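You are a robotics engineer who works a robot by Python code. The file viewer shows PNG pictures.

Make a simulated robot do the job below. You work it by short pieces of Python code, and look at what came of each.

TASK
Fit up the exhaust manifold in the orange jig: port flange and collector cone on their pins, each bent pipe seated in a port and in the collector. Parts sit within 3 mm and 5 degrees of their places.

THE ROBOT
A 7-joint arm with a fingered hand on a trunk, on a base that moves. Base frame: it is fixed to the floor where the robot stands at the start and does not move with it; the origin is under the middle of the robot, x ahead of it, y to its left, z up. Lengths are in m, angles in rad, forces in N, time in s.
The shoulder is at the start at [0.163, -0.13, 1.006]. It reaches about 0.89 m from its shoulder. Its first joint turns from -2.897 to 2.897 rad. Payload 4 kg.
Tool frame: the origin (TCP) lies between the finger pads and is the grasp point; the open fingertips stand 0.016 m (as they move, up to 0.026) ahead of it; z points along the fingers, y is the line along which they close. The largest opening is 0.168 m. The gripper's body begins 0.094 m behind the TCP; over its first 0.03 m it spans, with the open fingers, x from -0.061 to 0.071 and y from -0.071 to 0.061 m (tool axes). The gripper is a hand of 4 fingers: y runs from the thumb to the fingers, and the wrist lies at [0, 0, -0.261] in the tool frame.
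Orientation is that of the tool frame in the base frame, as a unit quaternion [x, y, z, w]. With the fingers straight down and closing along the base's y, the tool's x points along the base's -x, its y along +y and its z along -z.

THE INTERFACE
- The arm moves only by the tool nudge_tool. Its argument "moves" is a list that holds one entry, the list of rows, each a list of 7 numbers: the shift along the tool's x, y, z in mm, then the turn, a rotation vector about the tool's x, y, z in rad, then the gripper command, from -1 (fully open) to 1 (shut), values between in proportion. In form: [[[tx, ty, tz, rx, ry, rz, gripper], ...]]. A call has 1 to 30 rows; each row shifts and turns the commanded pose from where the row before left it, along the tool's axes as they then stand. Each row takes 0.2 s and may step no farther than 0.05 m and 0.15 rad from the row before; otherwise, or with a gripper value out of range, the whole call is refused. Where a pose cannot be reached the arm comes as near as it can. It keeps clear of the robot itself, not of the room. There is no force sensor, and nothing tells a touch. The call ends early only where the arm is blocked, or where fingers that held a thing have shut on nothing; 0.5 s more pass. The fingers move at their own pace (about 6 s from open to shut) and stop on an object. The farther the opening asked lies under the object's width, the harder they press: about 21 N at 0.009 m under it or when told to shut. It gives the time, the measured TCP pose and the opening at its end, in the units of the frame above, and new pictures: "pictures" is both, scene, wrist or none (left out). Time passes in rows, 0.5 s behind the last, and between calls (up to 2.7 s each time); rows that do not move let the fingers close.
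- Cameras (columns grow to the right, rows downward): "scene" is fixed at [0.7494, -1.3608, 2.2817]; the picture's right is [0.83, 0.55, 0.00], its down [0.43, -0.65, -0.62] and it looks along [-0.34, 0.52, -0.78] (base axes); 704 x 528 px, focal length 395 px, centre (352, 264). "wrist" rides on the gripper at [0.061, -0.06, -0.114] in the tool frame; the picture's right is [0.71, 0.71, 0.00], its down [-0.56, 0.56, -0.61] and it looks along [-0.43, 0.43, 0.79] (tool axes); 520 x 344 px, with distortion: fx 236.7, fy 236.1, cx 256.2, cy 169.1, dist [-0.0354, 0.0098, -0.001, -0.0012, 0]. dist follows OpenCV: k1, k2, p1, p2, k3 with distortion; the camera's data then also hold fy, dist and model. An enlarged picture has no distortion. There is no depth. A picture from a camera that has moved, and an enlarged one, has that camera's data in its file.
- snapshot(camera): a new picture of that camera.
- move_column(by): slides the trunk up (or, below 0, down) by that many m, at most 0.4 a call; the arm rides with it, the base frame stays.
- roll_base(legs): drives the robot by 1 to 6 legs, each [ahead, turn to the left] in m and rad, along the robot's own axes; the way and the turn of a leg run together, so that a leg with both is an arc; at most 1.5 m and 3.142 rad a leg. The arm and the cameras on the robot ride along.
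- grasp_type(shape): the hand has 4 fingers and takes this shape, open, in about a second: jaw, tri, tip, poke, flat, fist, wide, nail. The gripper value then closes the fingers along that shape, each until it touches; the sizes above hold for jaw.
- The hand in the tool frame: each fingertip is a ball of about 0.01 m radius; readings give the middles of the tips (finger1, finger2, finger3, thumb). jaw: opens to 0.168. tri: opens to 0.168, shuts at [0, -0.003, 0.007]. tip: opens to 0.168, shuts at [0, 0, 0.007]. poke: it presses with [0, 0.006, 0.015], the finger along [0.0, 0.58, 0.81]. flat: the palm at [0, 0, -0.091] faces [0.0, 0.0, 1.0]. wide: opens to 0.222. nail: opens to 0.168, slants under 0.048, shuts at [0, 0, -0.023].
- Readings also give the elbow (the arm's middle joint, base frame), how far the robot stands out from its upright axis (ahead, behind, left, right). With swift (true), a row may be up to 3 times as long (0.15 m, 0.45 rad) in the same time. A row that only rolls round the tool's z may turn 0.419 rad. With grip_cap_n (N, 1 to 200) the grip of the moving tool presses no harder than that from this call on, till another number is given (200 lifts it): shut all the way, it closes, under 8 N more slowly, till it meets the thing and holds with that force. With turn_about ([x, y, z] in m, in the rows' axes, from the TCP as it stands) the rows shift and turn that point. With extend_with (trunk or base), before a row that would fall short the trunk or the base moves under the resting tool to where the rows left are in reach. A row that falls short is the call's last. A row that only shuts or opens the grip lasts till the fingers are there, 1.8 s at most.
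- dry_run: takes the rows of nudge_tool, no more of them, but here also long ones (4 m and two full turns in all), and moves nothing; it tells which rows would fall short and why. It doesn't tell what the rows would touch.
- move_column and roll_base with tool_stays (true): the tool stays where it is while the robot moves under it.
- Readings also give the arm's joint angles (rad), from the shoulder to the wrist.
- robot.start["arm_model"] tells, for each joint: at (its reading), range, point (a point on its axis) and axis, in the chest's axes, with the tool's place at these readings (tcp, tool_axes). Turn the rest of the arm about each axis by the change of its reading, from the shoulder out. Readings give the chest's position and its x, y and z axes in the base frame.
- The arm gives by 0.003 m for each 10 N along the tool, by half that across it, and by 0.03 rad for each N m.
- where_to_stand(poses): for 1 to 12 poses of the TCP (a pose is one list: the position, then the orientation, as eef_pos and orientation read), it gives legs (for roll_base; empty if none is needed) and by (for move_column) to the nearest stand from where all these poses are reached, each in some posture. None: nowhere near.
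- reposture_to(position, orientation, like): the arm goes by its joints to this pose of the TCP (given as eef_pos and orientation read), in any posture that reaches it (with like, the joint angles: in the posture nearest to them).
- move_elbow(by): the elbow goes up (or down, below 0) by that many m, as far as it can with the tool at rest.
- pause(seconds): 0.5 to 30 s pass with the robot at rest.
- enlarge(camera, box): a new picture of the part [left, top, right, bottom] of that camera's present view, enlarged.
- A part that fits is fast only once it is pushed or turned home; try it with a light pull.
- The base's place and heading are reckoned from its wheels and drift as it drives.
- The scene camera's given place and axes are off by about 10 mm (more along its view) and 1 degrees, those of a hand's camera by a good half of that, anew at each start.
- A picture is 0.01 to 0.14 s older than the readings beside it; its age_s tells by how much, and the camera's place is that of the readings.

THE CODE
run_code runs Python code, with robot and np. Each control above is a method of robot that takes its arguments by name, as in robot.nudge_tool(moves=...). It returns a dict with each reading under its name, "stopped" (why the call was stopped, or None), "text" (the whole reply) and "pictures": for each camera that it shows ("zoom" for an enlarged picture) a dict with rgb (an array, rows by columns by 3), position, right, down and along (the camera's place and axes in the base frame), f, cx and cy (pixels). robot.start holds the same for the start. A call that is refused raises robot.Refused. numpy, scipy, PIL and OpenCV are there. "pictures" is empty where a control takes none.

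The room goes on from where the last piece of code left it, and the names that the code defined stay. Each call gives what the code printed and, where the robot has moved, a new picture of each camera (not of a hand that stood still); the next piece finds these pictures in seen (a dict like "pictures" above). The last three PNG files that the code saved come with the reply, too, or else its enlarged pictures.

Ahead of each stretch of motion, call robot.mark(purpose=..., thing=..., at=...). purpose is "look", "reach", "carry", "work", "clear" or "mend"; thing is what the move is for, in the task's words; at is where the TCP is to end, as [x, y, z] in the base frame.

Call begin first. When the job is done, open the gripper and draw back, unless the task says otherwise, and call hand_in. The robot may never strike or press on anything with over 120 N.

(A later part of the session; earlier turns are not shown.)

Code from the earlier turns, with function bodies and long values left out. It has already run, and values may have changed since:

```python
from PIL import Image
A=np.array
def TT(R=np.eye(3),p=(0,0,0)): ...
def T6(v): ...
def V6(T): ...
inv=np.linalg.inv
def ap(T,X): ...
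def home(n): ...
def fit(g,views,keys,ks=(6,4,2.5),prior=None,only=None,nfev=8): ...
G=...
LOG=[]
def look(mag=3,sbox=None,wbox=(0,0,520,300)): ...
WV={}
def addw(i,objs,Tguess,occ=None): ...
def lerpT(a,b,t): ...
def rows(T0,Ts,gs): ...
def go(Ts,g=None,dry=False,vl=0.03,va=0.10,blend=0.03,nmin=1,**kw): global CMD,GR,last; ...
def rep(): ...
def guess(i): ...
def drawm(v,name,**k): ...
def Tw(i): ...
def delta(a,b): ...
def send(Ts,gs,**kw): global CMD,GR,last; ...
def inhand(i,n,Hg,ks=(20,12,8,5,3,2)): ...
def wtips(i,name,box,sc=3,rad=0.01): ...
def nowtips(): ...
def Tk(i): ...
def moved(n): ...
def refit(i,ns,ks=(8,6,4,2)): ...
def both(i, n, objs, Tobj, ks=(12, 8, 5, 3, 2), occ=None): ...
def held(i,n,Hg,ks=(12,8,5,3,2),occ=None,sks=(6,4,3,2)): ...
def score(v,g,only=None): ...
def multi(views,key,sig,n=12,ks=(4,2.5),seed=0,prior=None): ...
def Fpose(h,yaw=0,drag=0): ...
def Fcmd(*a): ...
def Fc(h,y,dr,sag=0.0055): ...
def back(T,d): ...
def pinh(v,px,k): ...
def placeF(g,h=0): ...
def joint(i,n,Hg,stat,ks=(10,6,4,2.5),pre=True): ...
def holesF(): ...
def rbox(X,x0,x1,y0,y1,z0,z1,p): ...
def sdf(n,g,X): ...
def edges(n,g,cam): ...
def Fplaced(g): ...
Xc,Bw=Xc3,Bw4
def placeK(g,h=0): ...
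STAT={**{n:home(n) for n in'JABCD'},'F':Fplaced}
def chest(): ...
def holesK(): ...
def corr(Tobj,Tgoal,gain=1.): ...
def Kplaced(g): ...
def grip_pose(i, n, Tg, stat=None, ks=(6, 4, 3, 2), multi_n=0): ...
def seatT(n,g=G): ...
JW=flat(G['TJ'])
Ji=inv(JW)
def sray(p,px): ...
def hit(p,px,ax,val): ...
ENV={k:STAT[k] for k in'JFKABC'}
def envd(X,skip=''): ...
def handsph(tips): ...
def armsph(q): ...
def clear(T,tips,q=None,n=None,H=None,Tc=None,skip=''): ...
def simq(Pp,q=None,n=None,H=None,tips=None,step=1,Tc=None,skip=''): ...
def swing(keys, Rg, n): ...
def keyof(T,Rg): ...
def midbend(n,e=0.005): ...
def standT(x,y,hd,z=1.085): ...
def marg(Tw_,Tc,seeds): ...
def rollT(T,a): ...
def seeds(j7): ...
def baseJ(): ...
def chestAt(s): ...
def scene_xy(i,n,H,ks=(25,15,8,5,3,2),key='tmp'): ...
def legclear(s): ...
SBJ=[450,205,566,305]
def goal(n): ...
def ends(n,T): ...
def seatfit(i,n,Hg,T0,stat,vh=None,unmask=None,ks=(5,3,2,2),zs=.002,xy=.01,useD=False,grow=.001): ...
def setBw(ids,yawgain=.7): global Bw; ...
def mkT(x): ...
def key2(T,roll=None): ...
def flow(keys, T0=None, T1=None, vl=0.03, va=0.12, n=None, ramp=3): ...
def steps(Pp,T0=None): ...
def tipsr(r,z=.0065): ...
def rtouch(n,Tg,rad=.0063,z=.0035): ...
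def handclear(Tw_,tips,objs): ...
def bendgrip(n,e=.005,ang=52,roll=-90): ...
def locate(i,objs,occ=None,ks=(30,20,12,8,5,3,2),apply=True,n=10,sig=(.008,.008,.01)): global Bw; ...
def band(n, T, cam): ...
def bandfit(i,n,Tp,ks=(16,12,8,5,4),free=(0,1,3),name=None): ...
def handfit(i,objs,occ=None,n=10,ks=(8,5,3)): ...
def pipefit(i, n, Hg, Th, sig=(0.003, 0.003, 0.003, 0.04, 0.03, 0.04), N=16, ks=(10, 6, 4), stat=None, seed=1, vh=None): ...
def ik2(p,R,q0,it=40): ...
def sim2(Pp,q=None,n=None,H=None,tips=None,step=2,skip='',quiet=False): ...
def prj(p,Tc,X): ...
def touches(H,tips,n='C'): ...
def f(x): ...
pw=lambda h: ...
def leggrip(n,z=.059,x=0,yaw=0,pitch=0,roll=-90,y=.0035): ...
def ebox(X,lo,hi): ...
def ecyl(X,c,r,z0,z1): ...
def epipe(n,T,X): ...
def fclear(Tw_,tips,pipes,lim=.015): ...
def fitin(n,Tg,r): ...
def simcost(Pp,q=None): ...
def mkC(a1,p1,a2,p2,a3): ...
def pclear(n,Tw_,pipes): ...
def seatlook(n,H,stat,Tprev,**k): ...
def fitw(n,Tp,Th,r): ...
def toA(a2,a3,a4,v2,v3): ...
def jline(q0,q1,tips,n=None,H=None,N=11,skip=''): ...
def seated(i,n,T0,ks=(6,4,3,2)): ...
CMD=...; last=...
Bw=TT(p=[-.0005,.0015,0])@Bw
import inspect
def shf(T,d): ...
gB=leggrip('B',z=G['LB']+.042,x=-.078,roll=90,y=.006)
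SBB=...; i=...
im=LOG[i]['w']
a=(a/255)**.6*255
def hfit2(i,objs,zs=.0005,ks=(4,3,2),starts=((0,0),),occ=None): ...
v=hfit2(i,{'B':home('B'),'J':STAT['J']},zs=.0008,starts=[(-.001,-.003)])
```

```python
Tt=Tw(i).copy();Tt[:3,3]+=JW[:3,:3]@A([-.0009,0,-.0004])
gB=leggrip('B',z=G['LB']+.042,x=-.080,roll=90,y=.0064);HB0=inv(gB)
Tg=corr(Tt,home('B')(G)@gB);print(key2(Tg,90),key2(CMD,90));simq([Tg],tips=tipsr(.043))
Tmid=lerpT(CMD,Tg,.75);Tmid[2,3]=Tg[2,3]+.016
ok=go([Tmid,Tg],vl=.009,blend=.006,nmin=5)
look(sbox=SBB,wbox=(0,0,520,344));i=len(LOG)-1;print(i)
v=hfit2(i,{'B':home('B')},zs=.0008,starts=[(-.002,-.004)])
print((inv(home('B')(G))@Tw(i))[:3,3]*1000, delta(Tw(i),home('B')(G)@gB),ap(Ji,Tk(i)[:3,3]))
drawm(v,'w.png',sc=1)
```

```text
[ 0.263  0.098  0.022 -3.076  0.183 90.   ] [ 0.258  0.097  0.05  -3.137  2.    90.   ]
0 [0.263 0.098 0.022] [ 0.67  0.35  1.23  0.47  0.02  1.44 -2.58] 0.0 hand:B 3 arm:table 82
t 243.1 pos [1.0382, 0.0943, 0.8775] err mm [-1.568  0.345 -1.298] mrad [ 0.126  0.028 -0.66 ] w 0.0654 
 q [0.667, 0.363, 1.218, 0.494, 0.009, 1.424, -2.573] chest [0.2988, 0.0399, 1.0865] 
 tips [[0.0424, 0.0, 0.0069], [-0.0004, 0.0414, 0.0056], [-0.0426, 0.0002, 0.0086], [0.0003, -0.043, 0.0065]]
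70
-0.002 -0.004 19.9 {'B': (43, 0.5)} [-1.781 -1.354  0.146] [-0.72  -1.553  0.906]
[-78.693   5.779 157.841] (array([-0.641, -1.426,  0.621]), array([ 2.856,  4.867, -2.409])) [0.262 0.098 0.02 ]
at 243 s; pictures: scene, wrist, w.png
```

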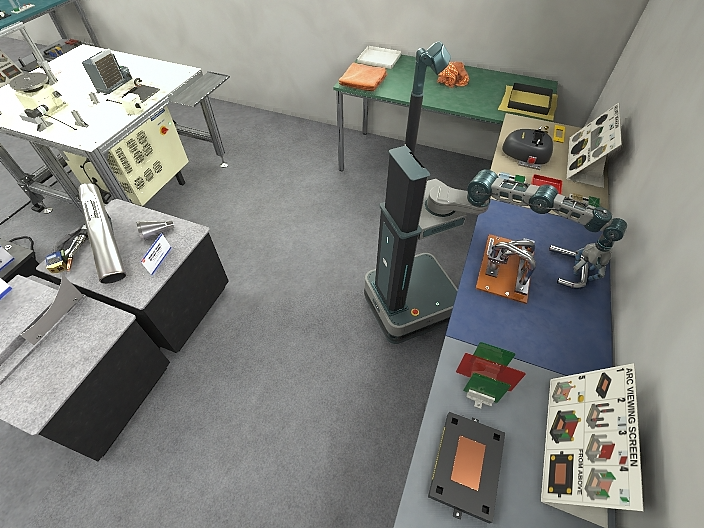

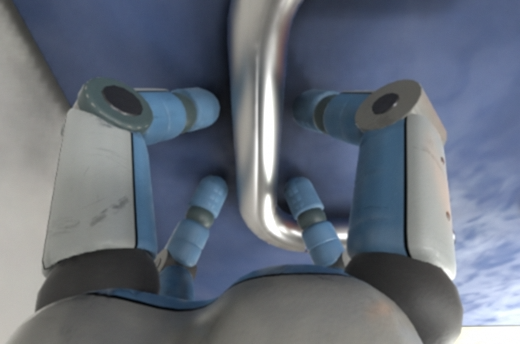

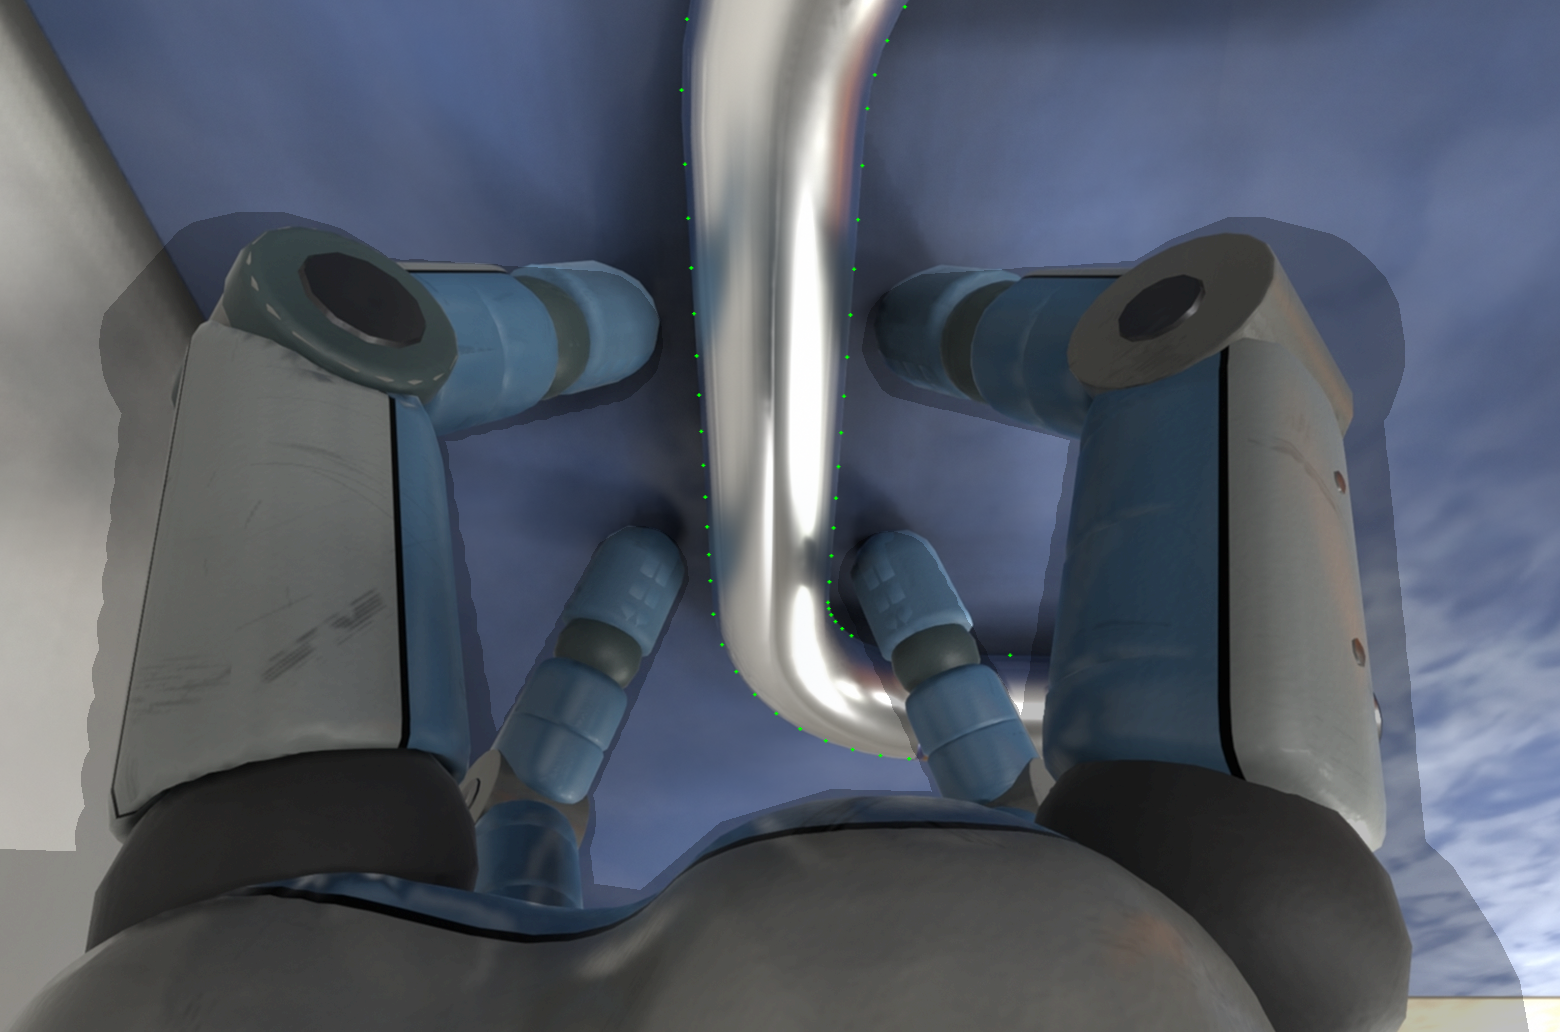

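```python
for j in (29,31,37,43,54,63): print(j,LOG[j]['r']['text'][:900],'\n')
```

```text
29 t: 99.2
eef_pos: [1.0807, -0.2305, 0.8745]
orientation: [0.866, 0.5, 0.0, -0.001]
width: 0.056
shape: jaw
fingertips: [[0.0291, -0.0001, 0.0035], [0.0, 0.028, 0.0028], [-0.0267, -0.0003, 0.003], [0.0001, -0.0316, 0.0024]]
joint angles: [0.552, -0.346, 1.038, 0.841, -0.003, 1.262, 0.436]
elbow: [0.7986, -0.2038, 1.1912]
joints allow a turn about the tool's z of: [2.618, -3.491]
trunk travel left (down, up): [-0.569, 0.021]
robot x, y, heading: [0.3467, -0.119, 0.116]
stands out: [0.789, 0.258, 0.267, 0.267]
chest position: [0.3445, -0.1188, 1.0854]
chest axes: [[0.9935, 0.1138, 0.0007], [-0.1138, 0.9935, -0.0002], [-0.0007, 0.0001, 1.0]] 

31 t: 101.8
eef_pos: [1.0798, -0.232, 0.8954]
orientation: [0.867, 0.498, 0.002, 0.002]
width: 0.0554
shape: jaw
fingertips: [[0.0291, -0.0001, 0.0035], [0.0, 0.028, 0.0028], [-0.0267, -0.0003, 0.003], [0.0001, -0.0316, 0.0024]]
joint angles: [0.552, -0.346, 0.991, 0.848, 0.007, 1.297, 0.428]
elbow: [0.7954, -0.2052, 1.1968]
joints allow a turn about the tool's z of: [2.618, -4.189]
trunk travel left (down, up): [-0.569, 0.021]
robot x, y, heading: [0.3468, -0.119, 0.116]
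stands out: [0.787, 0.258, 0.267, 0.267]
chest position: [0.3463, -0.1182, 1.0847]
chest axes: [[0.9935, 0.1137, -0.0004], [-0.1137, 0.9935, 0.0001], [0.0004, -0.0001, 1.0]] 

37 t: 140.9
eef_pos: [0.7452, -0.1416, 1.0565]
orientation: [-0.221, 0.676, -0.621, -0.331]
width: 0.0545
shape: jaw
fingertips: [[0.0291, -0.0001, 0.0035], [0.0, 0.028, 0.0028], [-0.0267, -0.0003, 0.003], [0.0, -0.0309, 0.0028]]
joint angles: [1.719, 0.482, 1.396, 0.499, 1.386, -0.051, 2.653]
elbow: [0.6088, 0.2658, 1.0977]
joints allow a turn about the tool's z of: [0.524, -5.76]
trunk travel left (down, up): [-0.57, 0.02]
robot x, y, heading: [0.2159, 0.2812, 1.835]
stands out: [0.262, 0.577, 0.267, 0.606]
chest position: [0.2112, 0.2823, 1.087]
chest axes: [[-0.2606, 0.9654, 0.0001], [-0.9654, -0.2606, 0.0002], [0.0002, -0.0001, 1.0]] 

43 t: 166.0
eef_pos: [0.8262, -0.4035, 0.8788]
orientation: [0.957, -0.291, -0.003, 0.001]
width: 0.0491
shape: jaw
fingertips: [[0.0085, 0.0, 0.0025], [-0.0001, 0.0274, 0.0023], [-0.0309, -0.0001, 0.0083], [0.0002, -0.0339, 0.0021]]
joint angles: [1.958, -0.293, 1.112, 0.688, 0.024, 1.347, 1.426]
elbow: [0.612, -0.2144, 1.1714]
joints allow a turn about the tool's z of: [1.571, -4.363]
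trunk travel left (down, up): [-0.569, 0.021]
robot x, y, heading: [0.2987, 0.0433, 0.956]
stands out: [0.262, 0.264, 0.267, 0.771]
chest position: [0.2986, 0.0399, 1.086]
chest axes: [[0.5776, 0.8163, 0.0001], [-0.8163, 0.5776, 0.0003], [0.0002, -0.0002, 1.0]] 

54 t: 196.4
eef_pos: [0.8829, 0.3352, 0.8789]
orientation: [0.965, -0.257, -0.035, -0.019]
width: 0.0511
shape: jaw
fingertips: [[0.0309, -0.0001, 0.0051], [0.0007, 0.0272, 0.0039], [-0.0274, 0.0009, 0.0044], [0.0001, -0.0291, 0.0037]]
joint angles: [0.257, 0.442, 0.695, 1.449, -0.133, 1.037, 2.463]
elbow: [0.6492, 0.2471, 1.2607]
joints allow a turn about the tool's z of: [0.524, -5.76]
trunk travel left (down, up): [-0.569, 0.021]
robot x, y, heading: [0.2987, 0.0433, 0.956]
stands out: [0.666, 0.264, 0.267, 0.397]
chest position: [0.2991, 0.04, 1.0837]
chest axes: [[0.5775, 0.8164, -0.0001], [-0.8164, 0.5775, 0.0001], [0.0001, 0.0, 1.0]] 

63 t: 221.4
eef_pos: [0.5927, 0.2113, 0.8808]
orientation: [0.949, 0.316, 0.008, 0.002]
width: 0.0385
shape: jaw
fingertips: [[0.018, -0.0003, 0.0108], [0.0003, 0.019, 0.0047], [-0.0349, -0.0004, 0.0076], [0.0005, -0.0358, 0.007]]
joint angles: [-0.787, 1.89, 0.152, 2.292, -0.005, 0.682, 0.785]
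elbow: [0.3788, 0.2435, 1.341]
joints allow a turn about the tool's z of: [2.094, -3.84]
trunk travel left (down, up): [-0.569, 0.021]
robot x, y, heading: [0.2987, 0.0433, 0.956]
stands out: [0.411, 0.264, 0.267, 0.267]
chest position: [0.2977, 0.0413, 1.084]
chest axes: [[0.5776, 0.8163, -0.0001], [-0.8163, 0.5776, -0.0001], [0.0, 0.0001, 1.0]]
at 243 s; pictures: none, as the robot has not moved
```

```python
HBg=inv(Tw(i))@home('B')(G);Tprev=Tw(i)@inv(Tk(i))
ok=send([CMD,CMD],1.,grip_cap_n=20)
r_=np.linalg.norm(A(last['fingertips'])[:,:2],axis=1);print(r_)
look(sbox=SBB,wbox=(0,0,520,344));i=len(LOG)-1;print(i)
HB71,T,v,s=pipefit(i,'B',HBg,Tprev@Tk(i),sig=A((.001,.001,.001,.01,.01,.01)),N=6,ks=(5,3));print(inv(HB71)[:3,3]*1000,delta(home('B')(G),T))
drawm(v,'w.png',sc=1)
```

```text
t 245.7 pos [1.0414, 0.0941, 0.8776] err mm [ 1.632  0.145 -1.198] mrad [-3.458 -1.743 -0.664] w 0.0393 
 q [0.677, 0.347, 1.222, 0.485, 0.024, 1.428, -2.583] chest [0.299, 0.04, 1.0865] 
 tips [[0.0301, -0.0001, 0.0062], [-0.0002, 0.0301, 0.0054], [-0.0276, -0.0004, 0.0054], [-0.0009, -0.0259, 0.006]]
[0.03  0.03  0.028 0.026]
71
101.7 [-0.041  0.906 -1.25   1.362 -4.291 -1.524] [0.108 0.444 0.448]
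101.4 [-0.08   0.918 -1.272  1.832 -3.035 -1.356] [0.109 0.364 0.302]
100.7 [-0.05   0.86  -1.407  2.98  -1.163 -1.005] [ 0.11   0.325 -0.009]
100.5 [-0.044  0.855 -1.429  3.076 -0.935 -0.969] [ 0.111  0.311 -0.04 ]
{'B': (31, 0.28)} {'B': (120, 0.14)} [-0.094  0.964 -1.147  1.292 -6.774 -1.661] [0.109 0.108 0.147 1.037 1.575 0.489] [0.107 0.369 0.885]
[-79.449   4.636 158.455] (array([0.273, 0.779, 0.342]), array([ 2.571, -4.981,  1.94 ]))
at 246 s; pictures: scene, wrist, w.png
```

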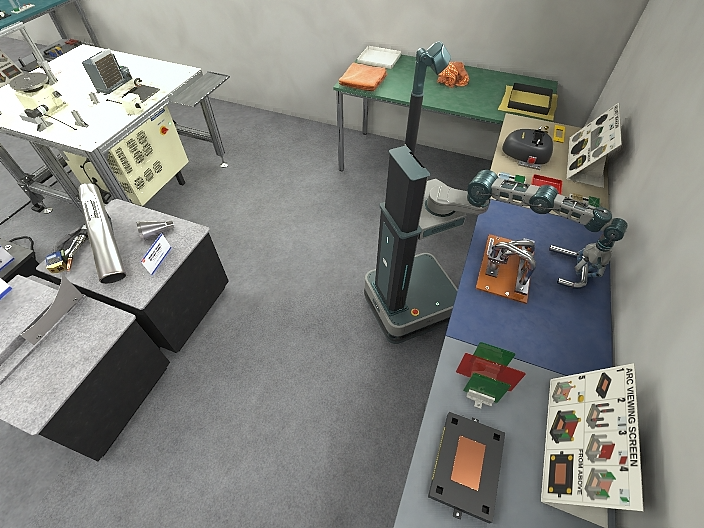

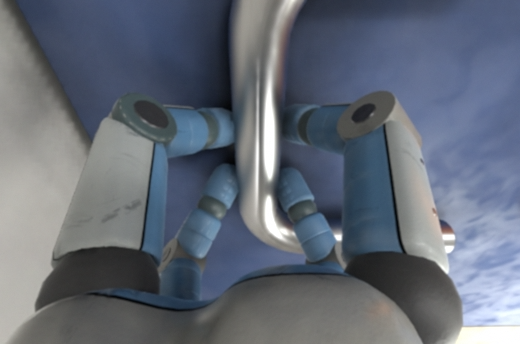

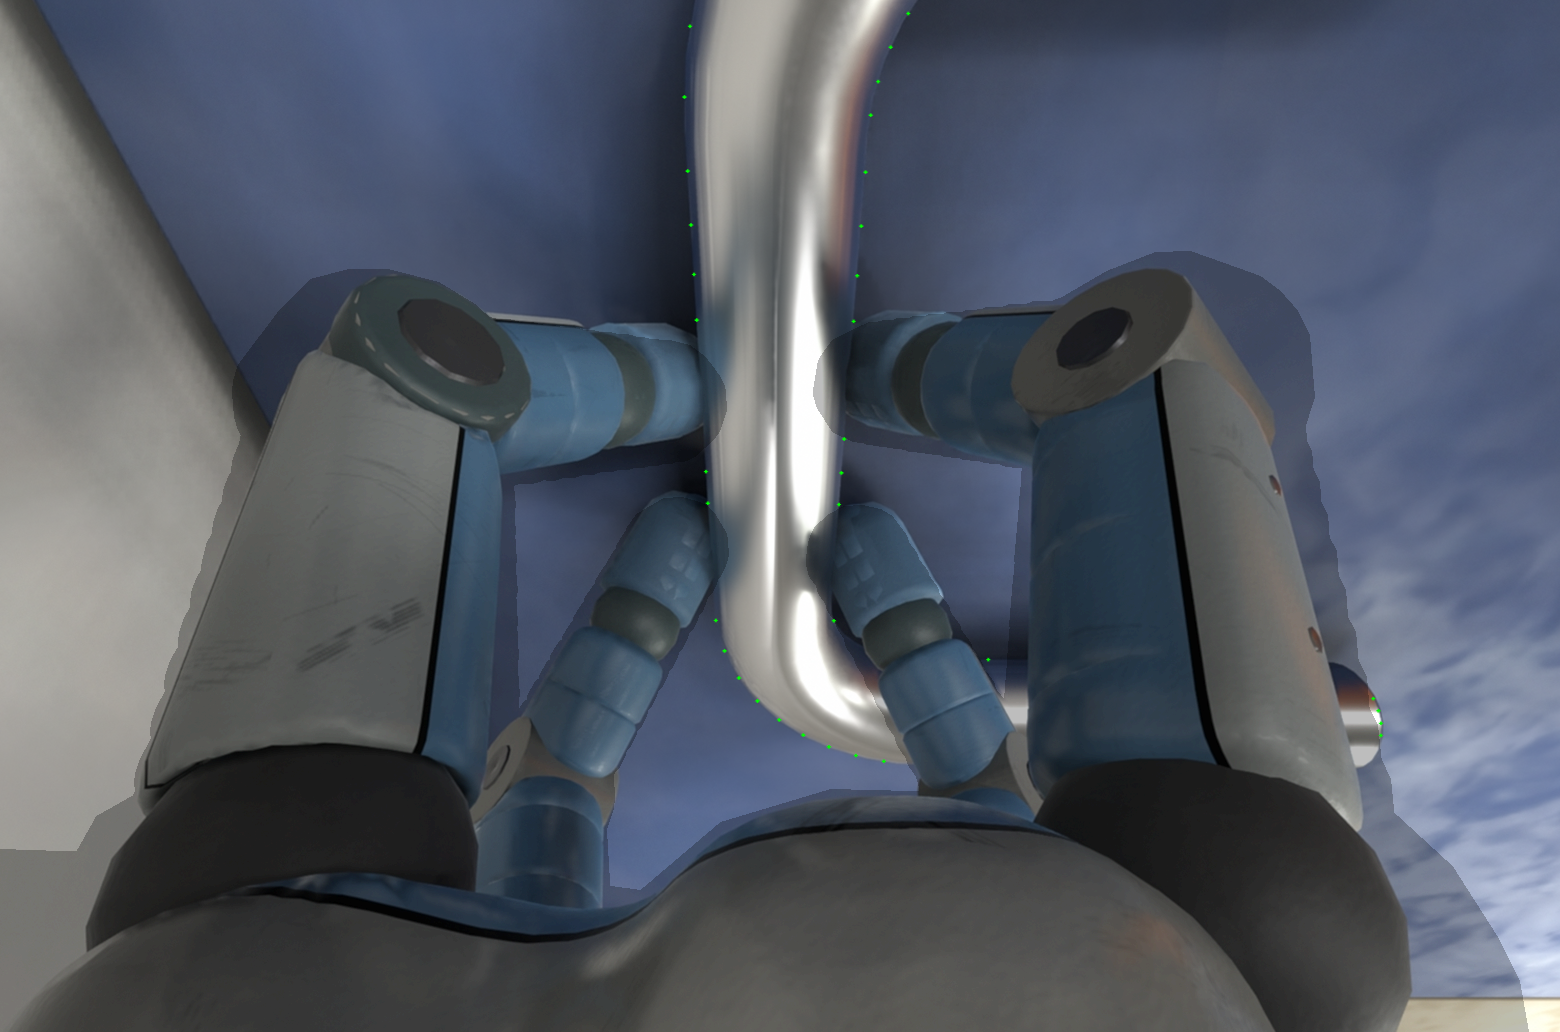

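```python
TseB=inv(Bw)@goal('B')@inv(HB71)
robot.mark(purpose='carry',thing='bent pipe (outer left)',at=[float(x) for x in TseB[:3,3]])
kc=key2(CMD,90);Tl=mkT(kc+[-.003,.002,.028,0,0,0])@inv(mkT(kc))@CMD
ok=send([lerpT(CMD,Tl,t) for t in (.1,.3,.55,.8,1)],1.)
look(sbox=SBB,wbox=(0,0,520,344));i=len(LOG)-1;print(i)
HB72,T,v,s=pipefit(i,'B',HB71,Tprev@Tk(i),sig=A((.001,.001,.001,.03,.03,.01)),N=12,ks=(8,5,3));print(inv(HB72)[:3,3]*1000,delta(home('B')(G),T),V6(inv(HB71)@HB72)*1000)
drawm(v,'w.png',sc=1);drawm(s,'s.png',sc=2)
```

```text
t 247.9 pos [1.0356, 0.0943, 0.9057] err mm [-0.849 -1.064 -1.098] mrad [-1.673 -0.856  2.017] w 0.0392 
 q [0.696, 0.319, 1.138, 0.539, 0.035, 1.457, -2.587] chest [0.2992, 0.0406, 1.0838] 
 tips [[0.0301, -0.0001, 0.0062], [-0.0002, 0.0301, 0.0054], [-0.0256, 0.0, 0.0061], [-0.0009, -0.0259, 0.006]]
72
114.6 [  0.323   1.915   0.121  12.233 -24.564   0.807] [ 0.002 -0.697  0.098]
114.6 [  0.315   1.919   0.129  12.223 -24.558   0.8  ] [ 0.002 -0.694  0.095]
114.6 [  0.314   1.919   0.13   12.212 -24.549   0.799] [ 0.002 -0.693  0.094]
114.6 [  0.314   1.919   0.13   12.212 -24.549   0.799] [ 0.002 -0.694  0.095]
{'B': (18, 0.59)} {'B': (132, 0.1)} [  0.292   1.954   0.104  11.96  -24.114   0.762] [0.13  0.139 0.167 1.025 1.26  0.465] [ 0.009 -0.768  0.094]
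[-80.621   4.716 160.048] (array([-4.404,  1.059, 25.363]), array([ 15.508, -30.255,   1.697])) [  1.32   -3.465  -1.382 -25.507  -0.583   8.612]
at 248 s; pictures: scene, wrist, w.png, s.png
```

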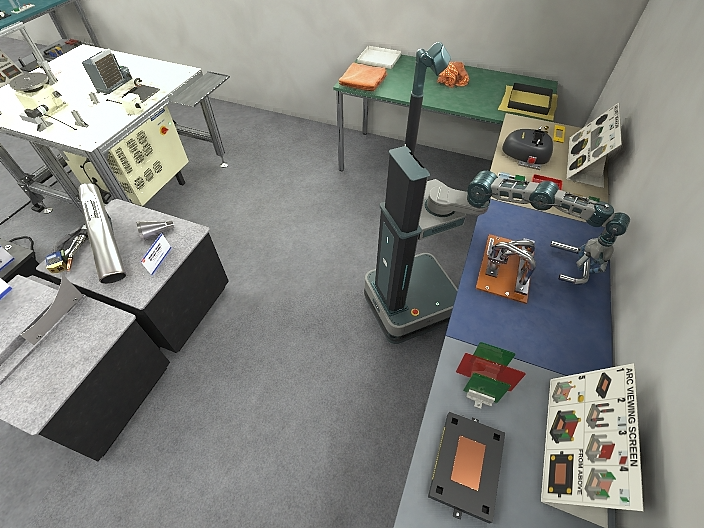

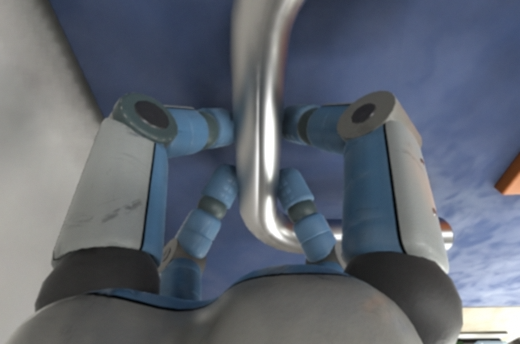

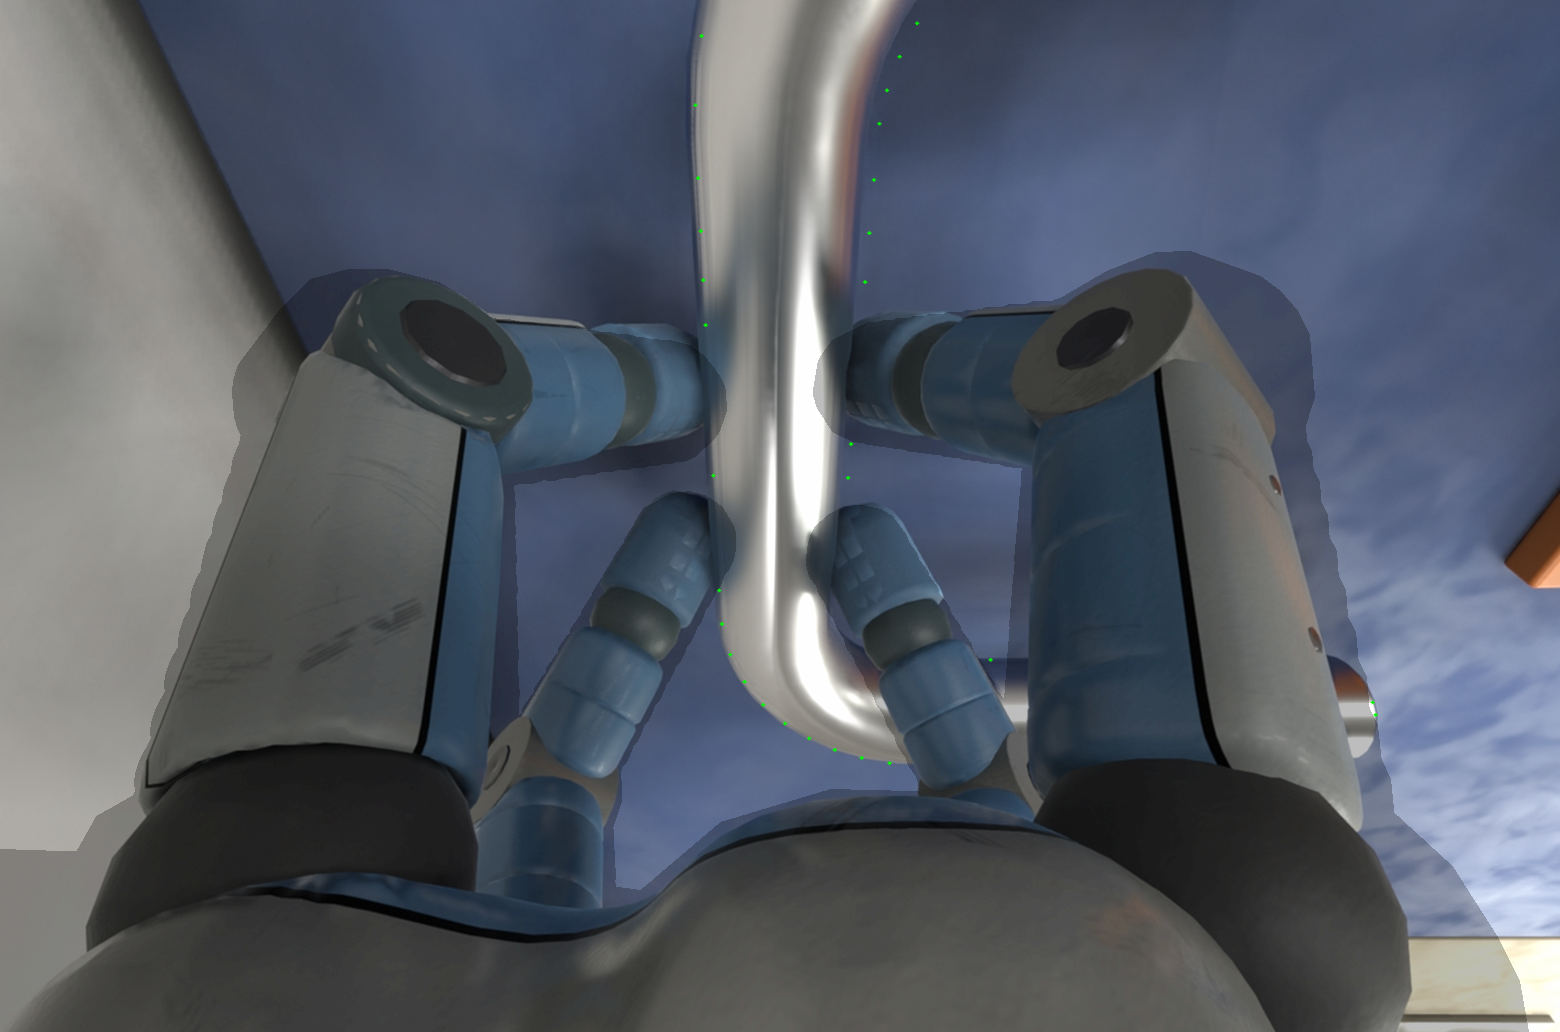

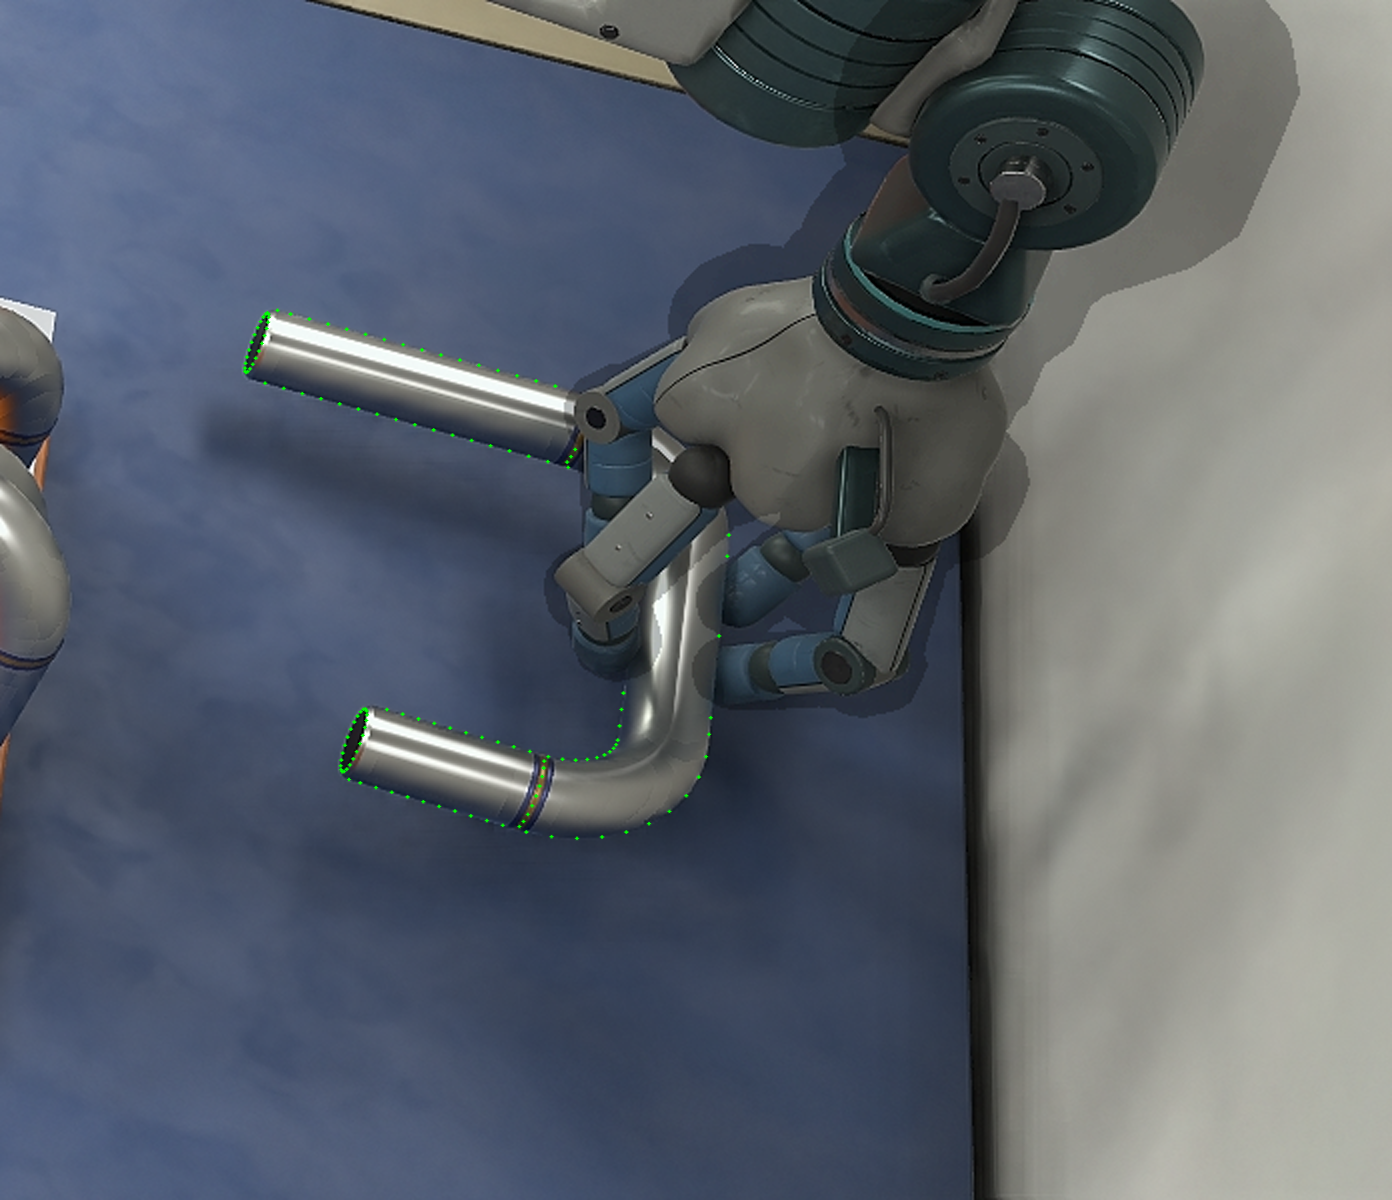

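```python
cB=TT(p=[-.08,0,G['LB']+.042]);HB=HB71@cB@T6(A([0,0,0,-.012,0,.003]))@inv(cB)
off=TT(p=[.0035,-.001,.0037])
TseB=inv(Bw)@off@goal('B')@inv(HB);ks_=key2(TseB);kc=key2(CMD,90);print(kc,ks_)
P2=flow([kc,[.232,.115,.125,-6,16,90],[.15,.165,.225,-21,55,90],[.01,.165,.272,-43,82,90],ks_+[.0,.035,.05,0,-1,0],ks_+[-.003,.004,.025,0,0,0]],CMD,vl=.022,va=.1)
steps(P2);q3=simq(P2,n='B',H=HB,step=1,skip='B')
print(robot.dry_run(moves=[rows(CMD,P2,1.)])['text'])
for T_ in P2[-10:]:
    X=Ji@inv(off)@Bw@T_@HB;print(ap(X,A([[0,0,0],[-G['spB'],0,G['dl']]])).ravel()*1000,pclear('B',JW@X,{k:STAT[k](G) for k in 'ACD'}))
```

```text
[ 0.26   0.1    0.05  -3.076  0.183 90.   ] [ -0.062   0.058   0.202 -51.985  89.236  89.952]
27 rows; max 21.7 0.099
0 [0.258 0.101 0.057] [ 0.64  0.4   1.09  0.59 -0.01  1.43 -2.56] 0.0 hand:table 39 arm:table 79 pipe:table 33 self 205
1 [0.254 0.103 0.07 ] [ 0.55  0.53  1.01  0.7  -0.06  1.36 -2.54] 0.0 hand:table 52 arm:table 79 pipe:table 40 self 210
2 [0.247 0.107 0.091] [ 0.43  0.69  0.9   0.85 -0.11  1.27 -2.52] 0.0 hand:wall 63 arm:table 79 pipe:table 50 self 217
3 [0.239 0.111 0.11 ] [ 0.33  0.83  0.79  0.98 -0.15  1.17 -2.51] 0.0 hand:wall 74 arm:table 79 pipe:table 59 self 223
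4 [0.23  0.116 0.129] [ 0.22  0.97  0.69  1.11 -0.18  1.05 -2.5 ] 0.0 hand:wall 86 arm:table 79 pipe:F 58 self 230
5 [0.22  0.124 0.147] [ 0.12  1.1   0.59  1.24 -0.2   0.93 -2.49] 0.0 hand:wall 100 arm:left 77 pipe:F 56 self 237
6 [0.21  0.132 0.162] [ 0.01  1.22  0.5   1.36 -0.2   0.8  -2.48] 0.0 hand:F 109 arm:left 64 pipe:F 59 self 243
7 [0.201 0.141 0.176] [-0.08  1.32  0.42  1.47 -0.19  0.67 -2.47] 0.0 hand:F 113 arm:left 53 pipe:F 66 self 248
8 [0.19  0.149 0.189] [-0.17  1.41  0.35  1.58 -0.17  0.54 -2.45] 0.0 hand:F 117 arm:left 56 pipe:F 58 self 253
9 [0.179 0.157 0.201] [-0.26  1.48  0.29  1.68 -0.14  0.41 -2.43] 0.0 hand:J 121 arm:left 68 pipe:F 63 self 256
10 [0.167 0.162 0.213] [-0.34  1.55  0.23  1.78 -0.09  0.27 -2.41] 0.0 hand:J 125 arm:table 79 pipe:A 65 self 259
11 [0.153 0.165 0.223] [-0.42  1.6   0.18  1.87 -0.04  0.14 -2.38] 0.0 hand:A 129 arm:table 79 pipe:A 59 self 261
12 [0.136 0.165 0.233] [-0.49  1.65  0.14  1.96  0.02  0.01 -2.34] 0.0 hand:A 125 arm:table 79 pipe:A 50 self 261
13 [0.117 0.165 0.242] [-0.56  1.67  0.1   2.04  0.11 -0.11 -2.29] 0.0 hand:A 122 arm:table 85 pipe:A 41 self 261
14 [0.097 0.165 0.251] [-0.63  1.68  0.08  2.12  0.23 -0.22 -2.21] 0.0 hand:A 121 arm:table 96 pipe:A 35 self 260
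15 [0.076 0.165 0.258] [-0.69  1.67  0.06  2.18  0.37 -0.31 -2.12] 0.0 hand:A 121 arm:table 106 pipe:A 34 self 258
16 [0.056 0.165 0.265] [-0.75  1.65  0.06  2.23  0.53 -0.39 -2.01] 0.0 hand:A 123 arm:table 115 pipe:A 36 self 257
17 [0.034 0.165 0.269] [-0.8   1.62  0.08  2.28  0.7  -0.43 -1.87] 0.0 hand:A 127 arm:table 124 pipe:A 42 self 255
18 [0.013 0.165 0.272] [-0.86  1.6   0.12  2.32  0.88 -0.46 -1.72] 0.0 hand:K 129 arm:table 133 pipe:A 51 self 255
19 [-0.008  0.16   0.271] [-0.9   1.59  0.16  2.35  1.02 -0.47 -1.6 ] 0.0 hand:A 124 arm:table 140 pipe:F 53 self 254
20 [-0.026  0.147  0.268] [-0.92  1.62  0.18  2.39  1.09 -0.5  -1.51] 0.0 hand:A 114 arm:table 143 pipe:J 50 self 253
21 [-0.04   0.132  0.264] [-0.92  1.65  0.21  2.42  1.14 -0.53 -1.44] 0.0 hand:A 102 arm:table 144 pipe:J 40 self 252
22 [-0.053  0.115  0.26 ] [-0.92  1.7   0.24  2.45  1.18 -0.58 -1.38] 0.0 hand:A 90 arm:table 143 pipe:J 35 self 250
23 [-0.061  0.096  0.253] [-0.9   1.75  0.28  2.47  1.19 -0.66 -1.32] 0.0 hand:A 75 arm:table 140 pipe:J 29 self 246
24 [-0.064  0.078  0.242] [-0.88  1.81  0.35  2.47  1.21 -0.76 -1.26] 0.0 hand:A 56 arm:table 136 pipe:J 17 self 241
25 [-0.065  0.067  0.232] [-0.87  1.84  0.41  2.45  1.24 -0.82 -1.22] 0.0 hand:A 42 arm:left 135 pipe:J 11 self 238
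26 [-0.065  0.062  0.227] [-0.87  1.86  0.44  2.44  1.25 -0.84 -1.2 ] 0.0 hand:A 36 arm:left 128 pipe:K 8 self 237
every row is in reach
fingertips at the last pose, as now bent (base frame): [[0.714, -0.022, 1.063], [0.742, 0.01, 1.063], [0.741, 0.008, 1.103], [0.716, -0.02, 1.103]]
[ 62.635 243.921 109.224 -46.057  93.622 163.934] {'A': 43.7, 'C': 104.0, 'D': 138.4}
[ 50.957 236.796 110.678 -67.696  94.429 165.906] {'A': 52.6, 'C': 108.4, 'D': 132.4}
[ 37.52  225.397 109.132 -89.276  90.357 164.664] {'A': 57.4, 'C': 107.7, 'D': 121.9}
[  25.099  208.026  106.149 -107.89    79.164  161.875] {'A': 54.4, 'C': 99.9, 'D': 106.0}
[  14.061  188.524  102.309 -123.789   64.94   158.176] {'A': 48.2, 'C': 89.4, 'D': 88.6}
[   4.679  167.759   97.509 -136.921   48.54   153.484] {'A': 40.5, 'C': 77.6, 'D': 70.5}
[  -1.618  146.083   91.037 -145.525   29.696  147.087] {'A': 31.4, 'C': 63.6, 'D': 51.4}
[  -3.074  126.36    79.617 -147.451   10.572  135.7  ] {'A': 20.5, 'C': 47.1, 'D': 32.3}
[  -3.373  115.06    69.841 -147.922   -0.509  125.935] {'A': 15.9, 'C': 37.8, 'D': 21.3}
[  -3.31   109.62    64.823 -147.915   -5.876  120.92 ] {'A': 14.6, 'C': 33.5, 'D': 16.0}
at 248 s; pictures: scene, wrist
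```

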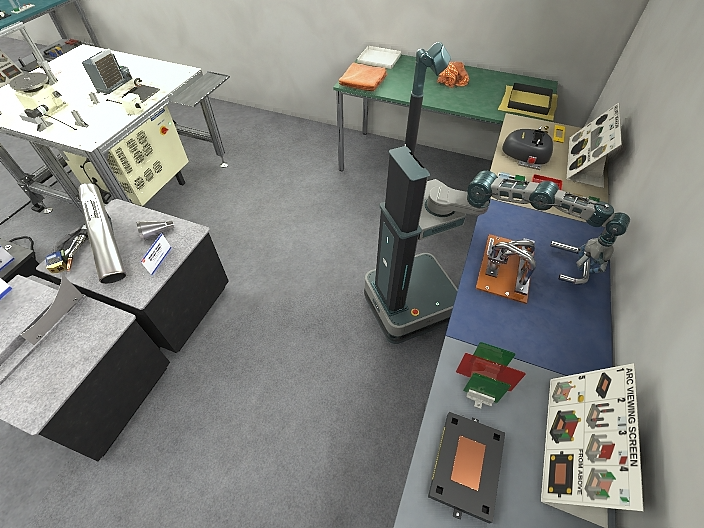

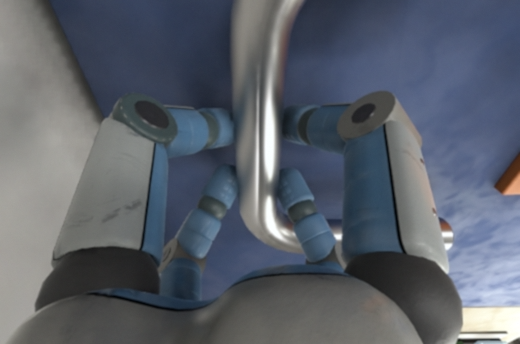

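```python
RpB=(inv(Bw)@goal('B'))[:3,:3];Tr=TseB.copy();Tr[:3,3]+=RpB@A([0,.03,0])
simq([TseB,Tr],q=q3,tips=tipsr(.043),skip='B')
d_=robot.dry_run(moves=[rows(CMD,P2+[TseB,Tr],1.)]);print(d_['text'])
if d_['text'].startswith('every row'):
    ok=send(P2,1.)
    look(sbox=SBJ,wbox=(0,0,520,344));i=len(LOG)-1;print(i)
    STAT.pop('B');ENV.pop('B')
    stat={k:STAT[k] for k in 'JFKDCA'}
    Hi,v_=inhand(i,'B',HB,ks=(8,5,3,2))
    H,T,v,s=seatfit(i,'B',Hi,inv(off)@Tk(i),stat,useD=True,xy=.003,ks=(12,8,5,3,2));ends('B',T);ends('B',inv(off)@Tk(i)@HB)
    drawm(v,'w.png',sc=1);drawm(s,'s.png',sc=3);Image.open('s.png').crop((550,250,1750,1450)).save('s.png')
```

```text
0 [-0.062  0.058  0.202] [-0.91  1.9   0.59  2.38  1.35 -0.86 -1.06] 0.0 hand:A 9 arm:left 97
1 [-0.081  0.081  0.202] [-1.05  1.92  0.61  2.42  1.45 -0.76 -0.95] 0.0 hand:A 37 arm:left 90
every row is in reach
fingertips at the last pose, as now bent (base frame): [[0.695, -0.006, 1.038], [0.723, 0.026, 1.038], [0.722, 0.024, 1.077], [0.697, -0.004, 1.078]]
t 254.6 pos [0.7255, -0.0028, 1.0862] err mm [ 1.132 -0.897  2.039] mrad [ 4.902  5.613 -0.955] w 0.0389 
 q [-1.005, 1.974, 0.442, 2.354, 1.169, -0.785, -1.311] chest [0.2984, 0.0406, 1.0839] 
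 tips [[0.0301, -0.0001, 0.0062], [-0.0002, 0.0301, 0.0054], [-0.0256, 0.0, 0.0061], [-0.0009, -0.0259, 0.006]]
73
in hand change [ 0.674  3.481  0.227 20.247 -1.512 12.208] sd [0.124 0.27  0.12  2.452 0.999 1.986] {'B': (34, 0.21)}
[{'F': (59, 0.4), 'K': (15, 0.37), 'D': (14, 0.49), 'C': (21, 0.3), 'A': (27, 0.42), 'B': (33, 0.27)}, {'B': (86, 0.13)}] 
 hand vs kin [-3.354 -0.117 -2.726] [1.679 2.012 1.236] in hand [ -0.841  -1.537  -0.29  -15.609   1.271  -4.61 ]
B long end [-0.74  7.35 27.2 ] short end [-0.64  5.05 27.51] tilt [14.5  1.7  8. ]
B long end [ 0.17  5.71 26.31] short end [ 0.29  5.45 26.7 ] tilt [ 7.2  2.1 -0.8]
at 255 s; pictures: scene, wrist, w.png, s.png
```

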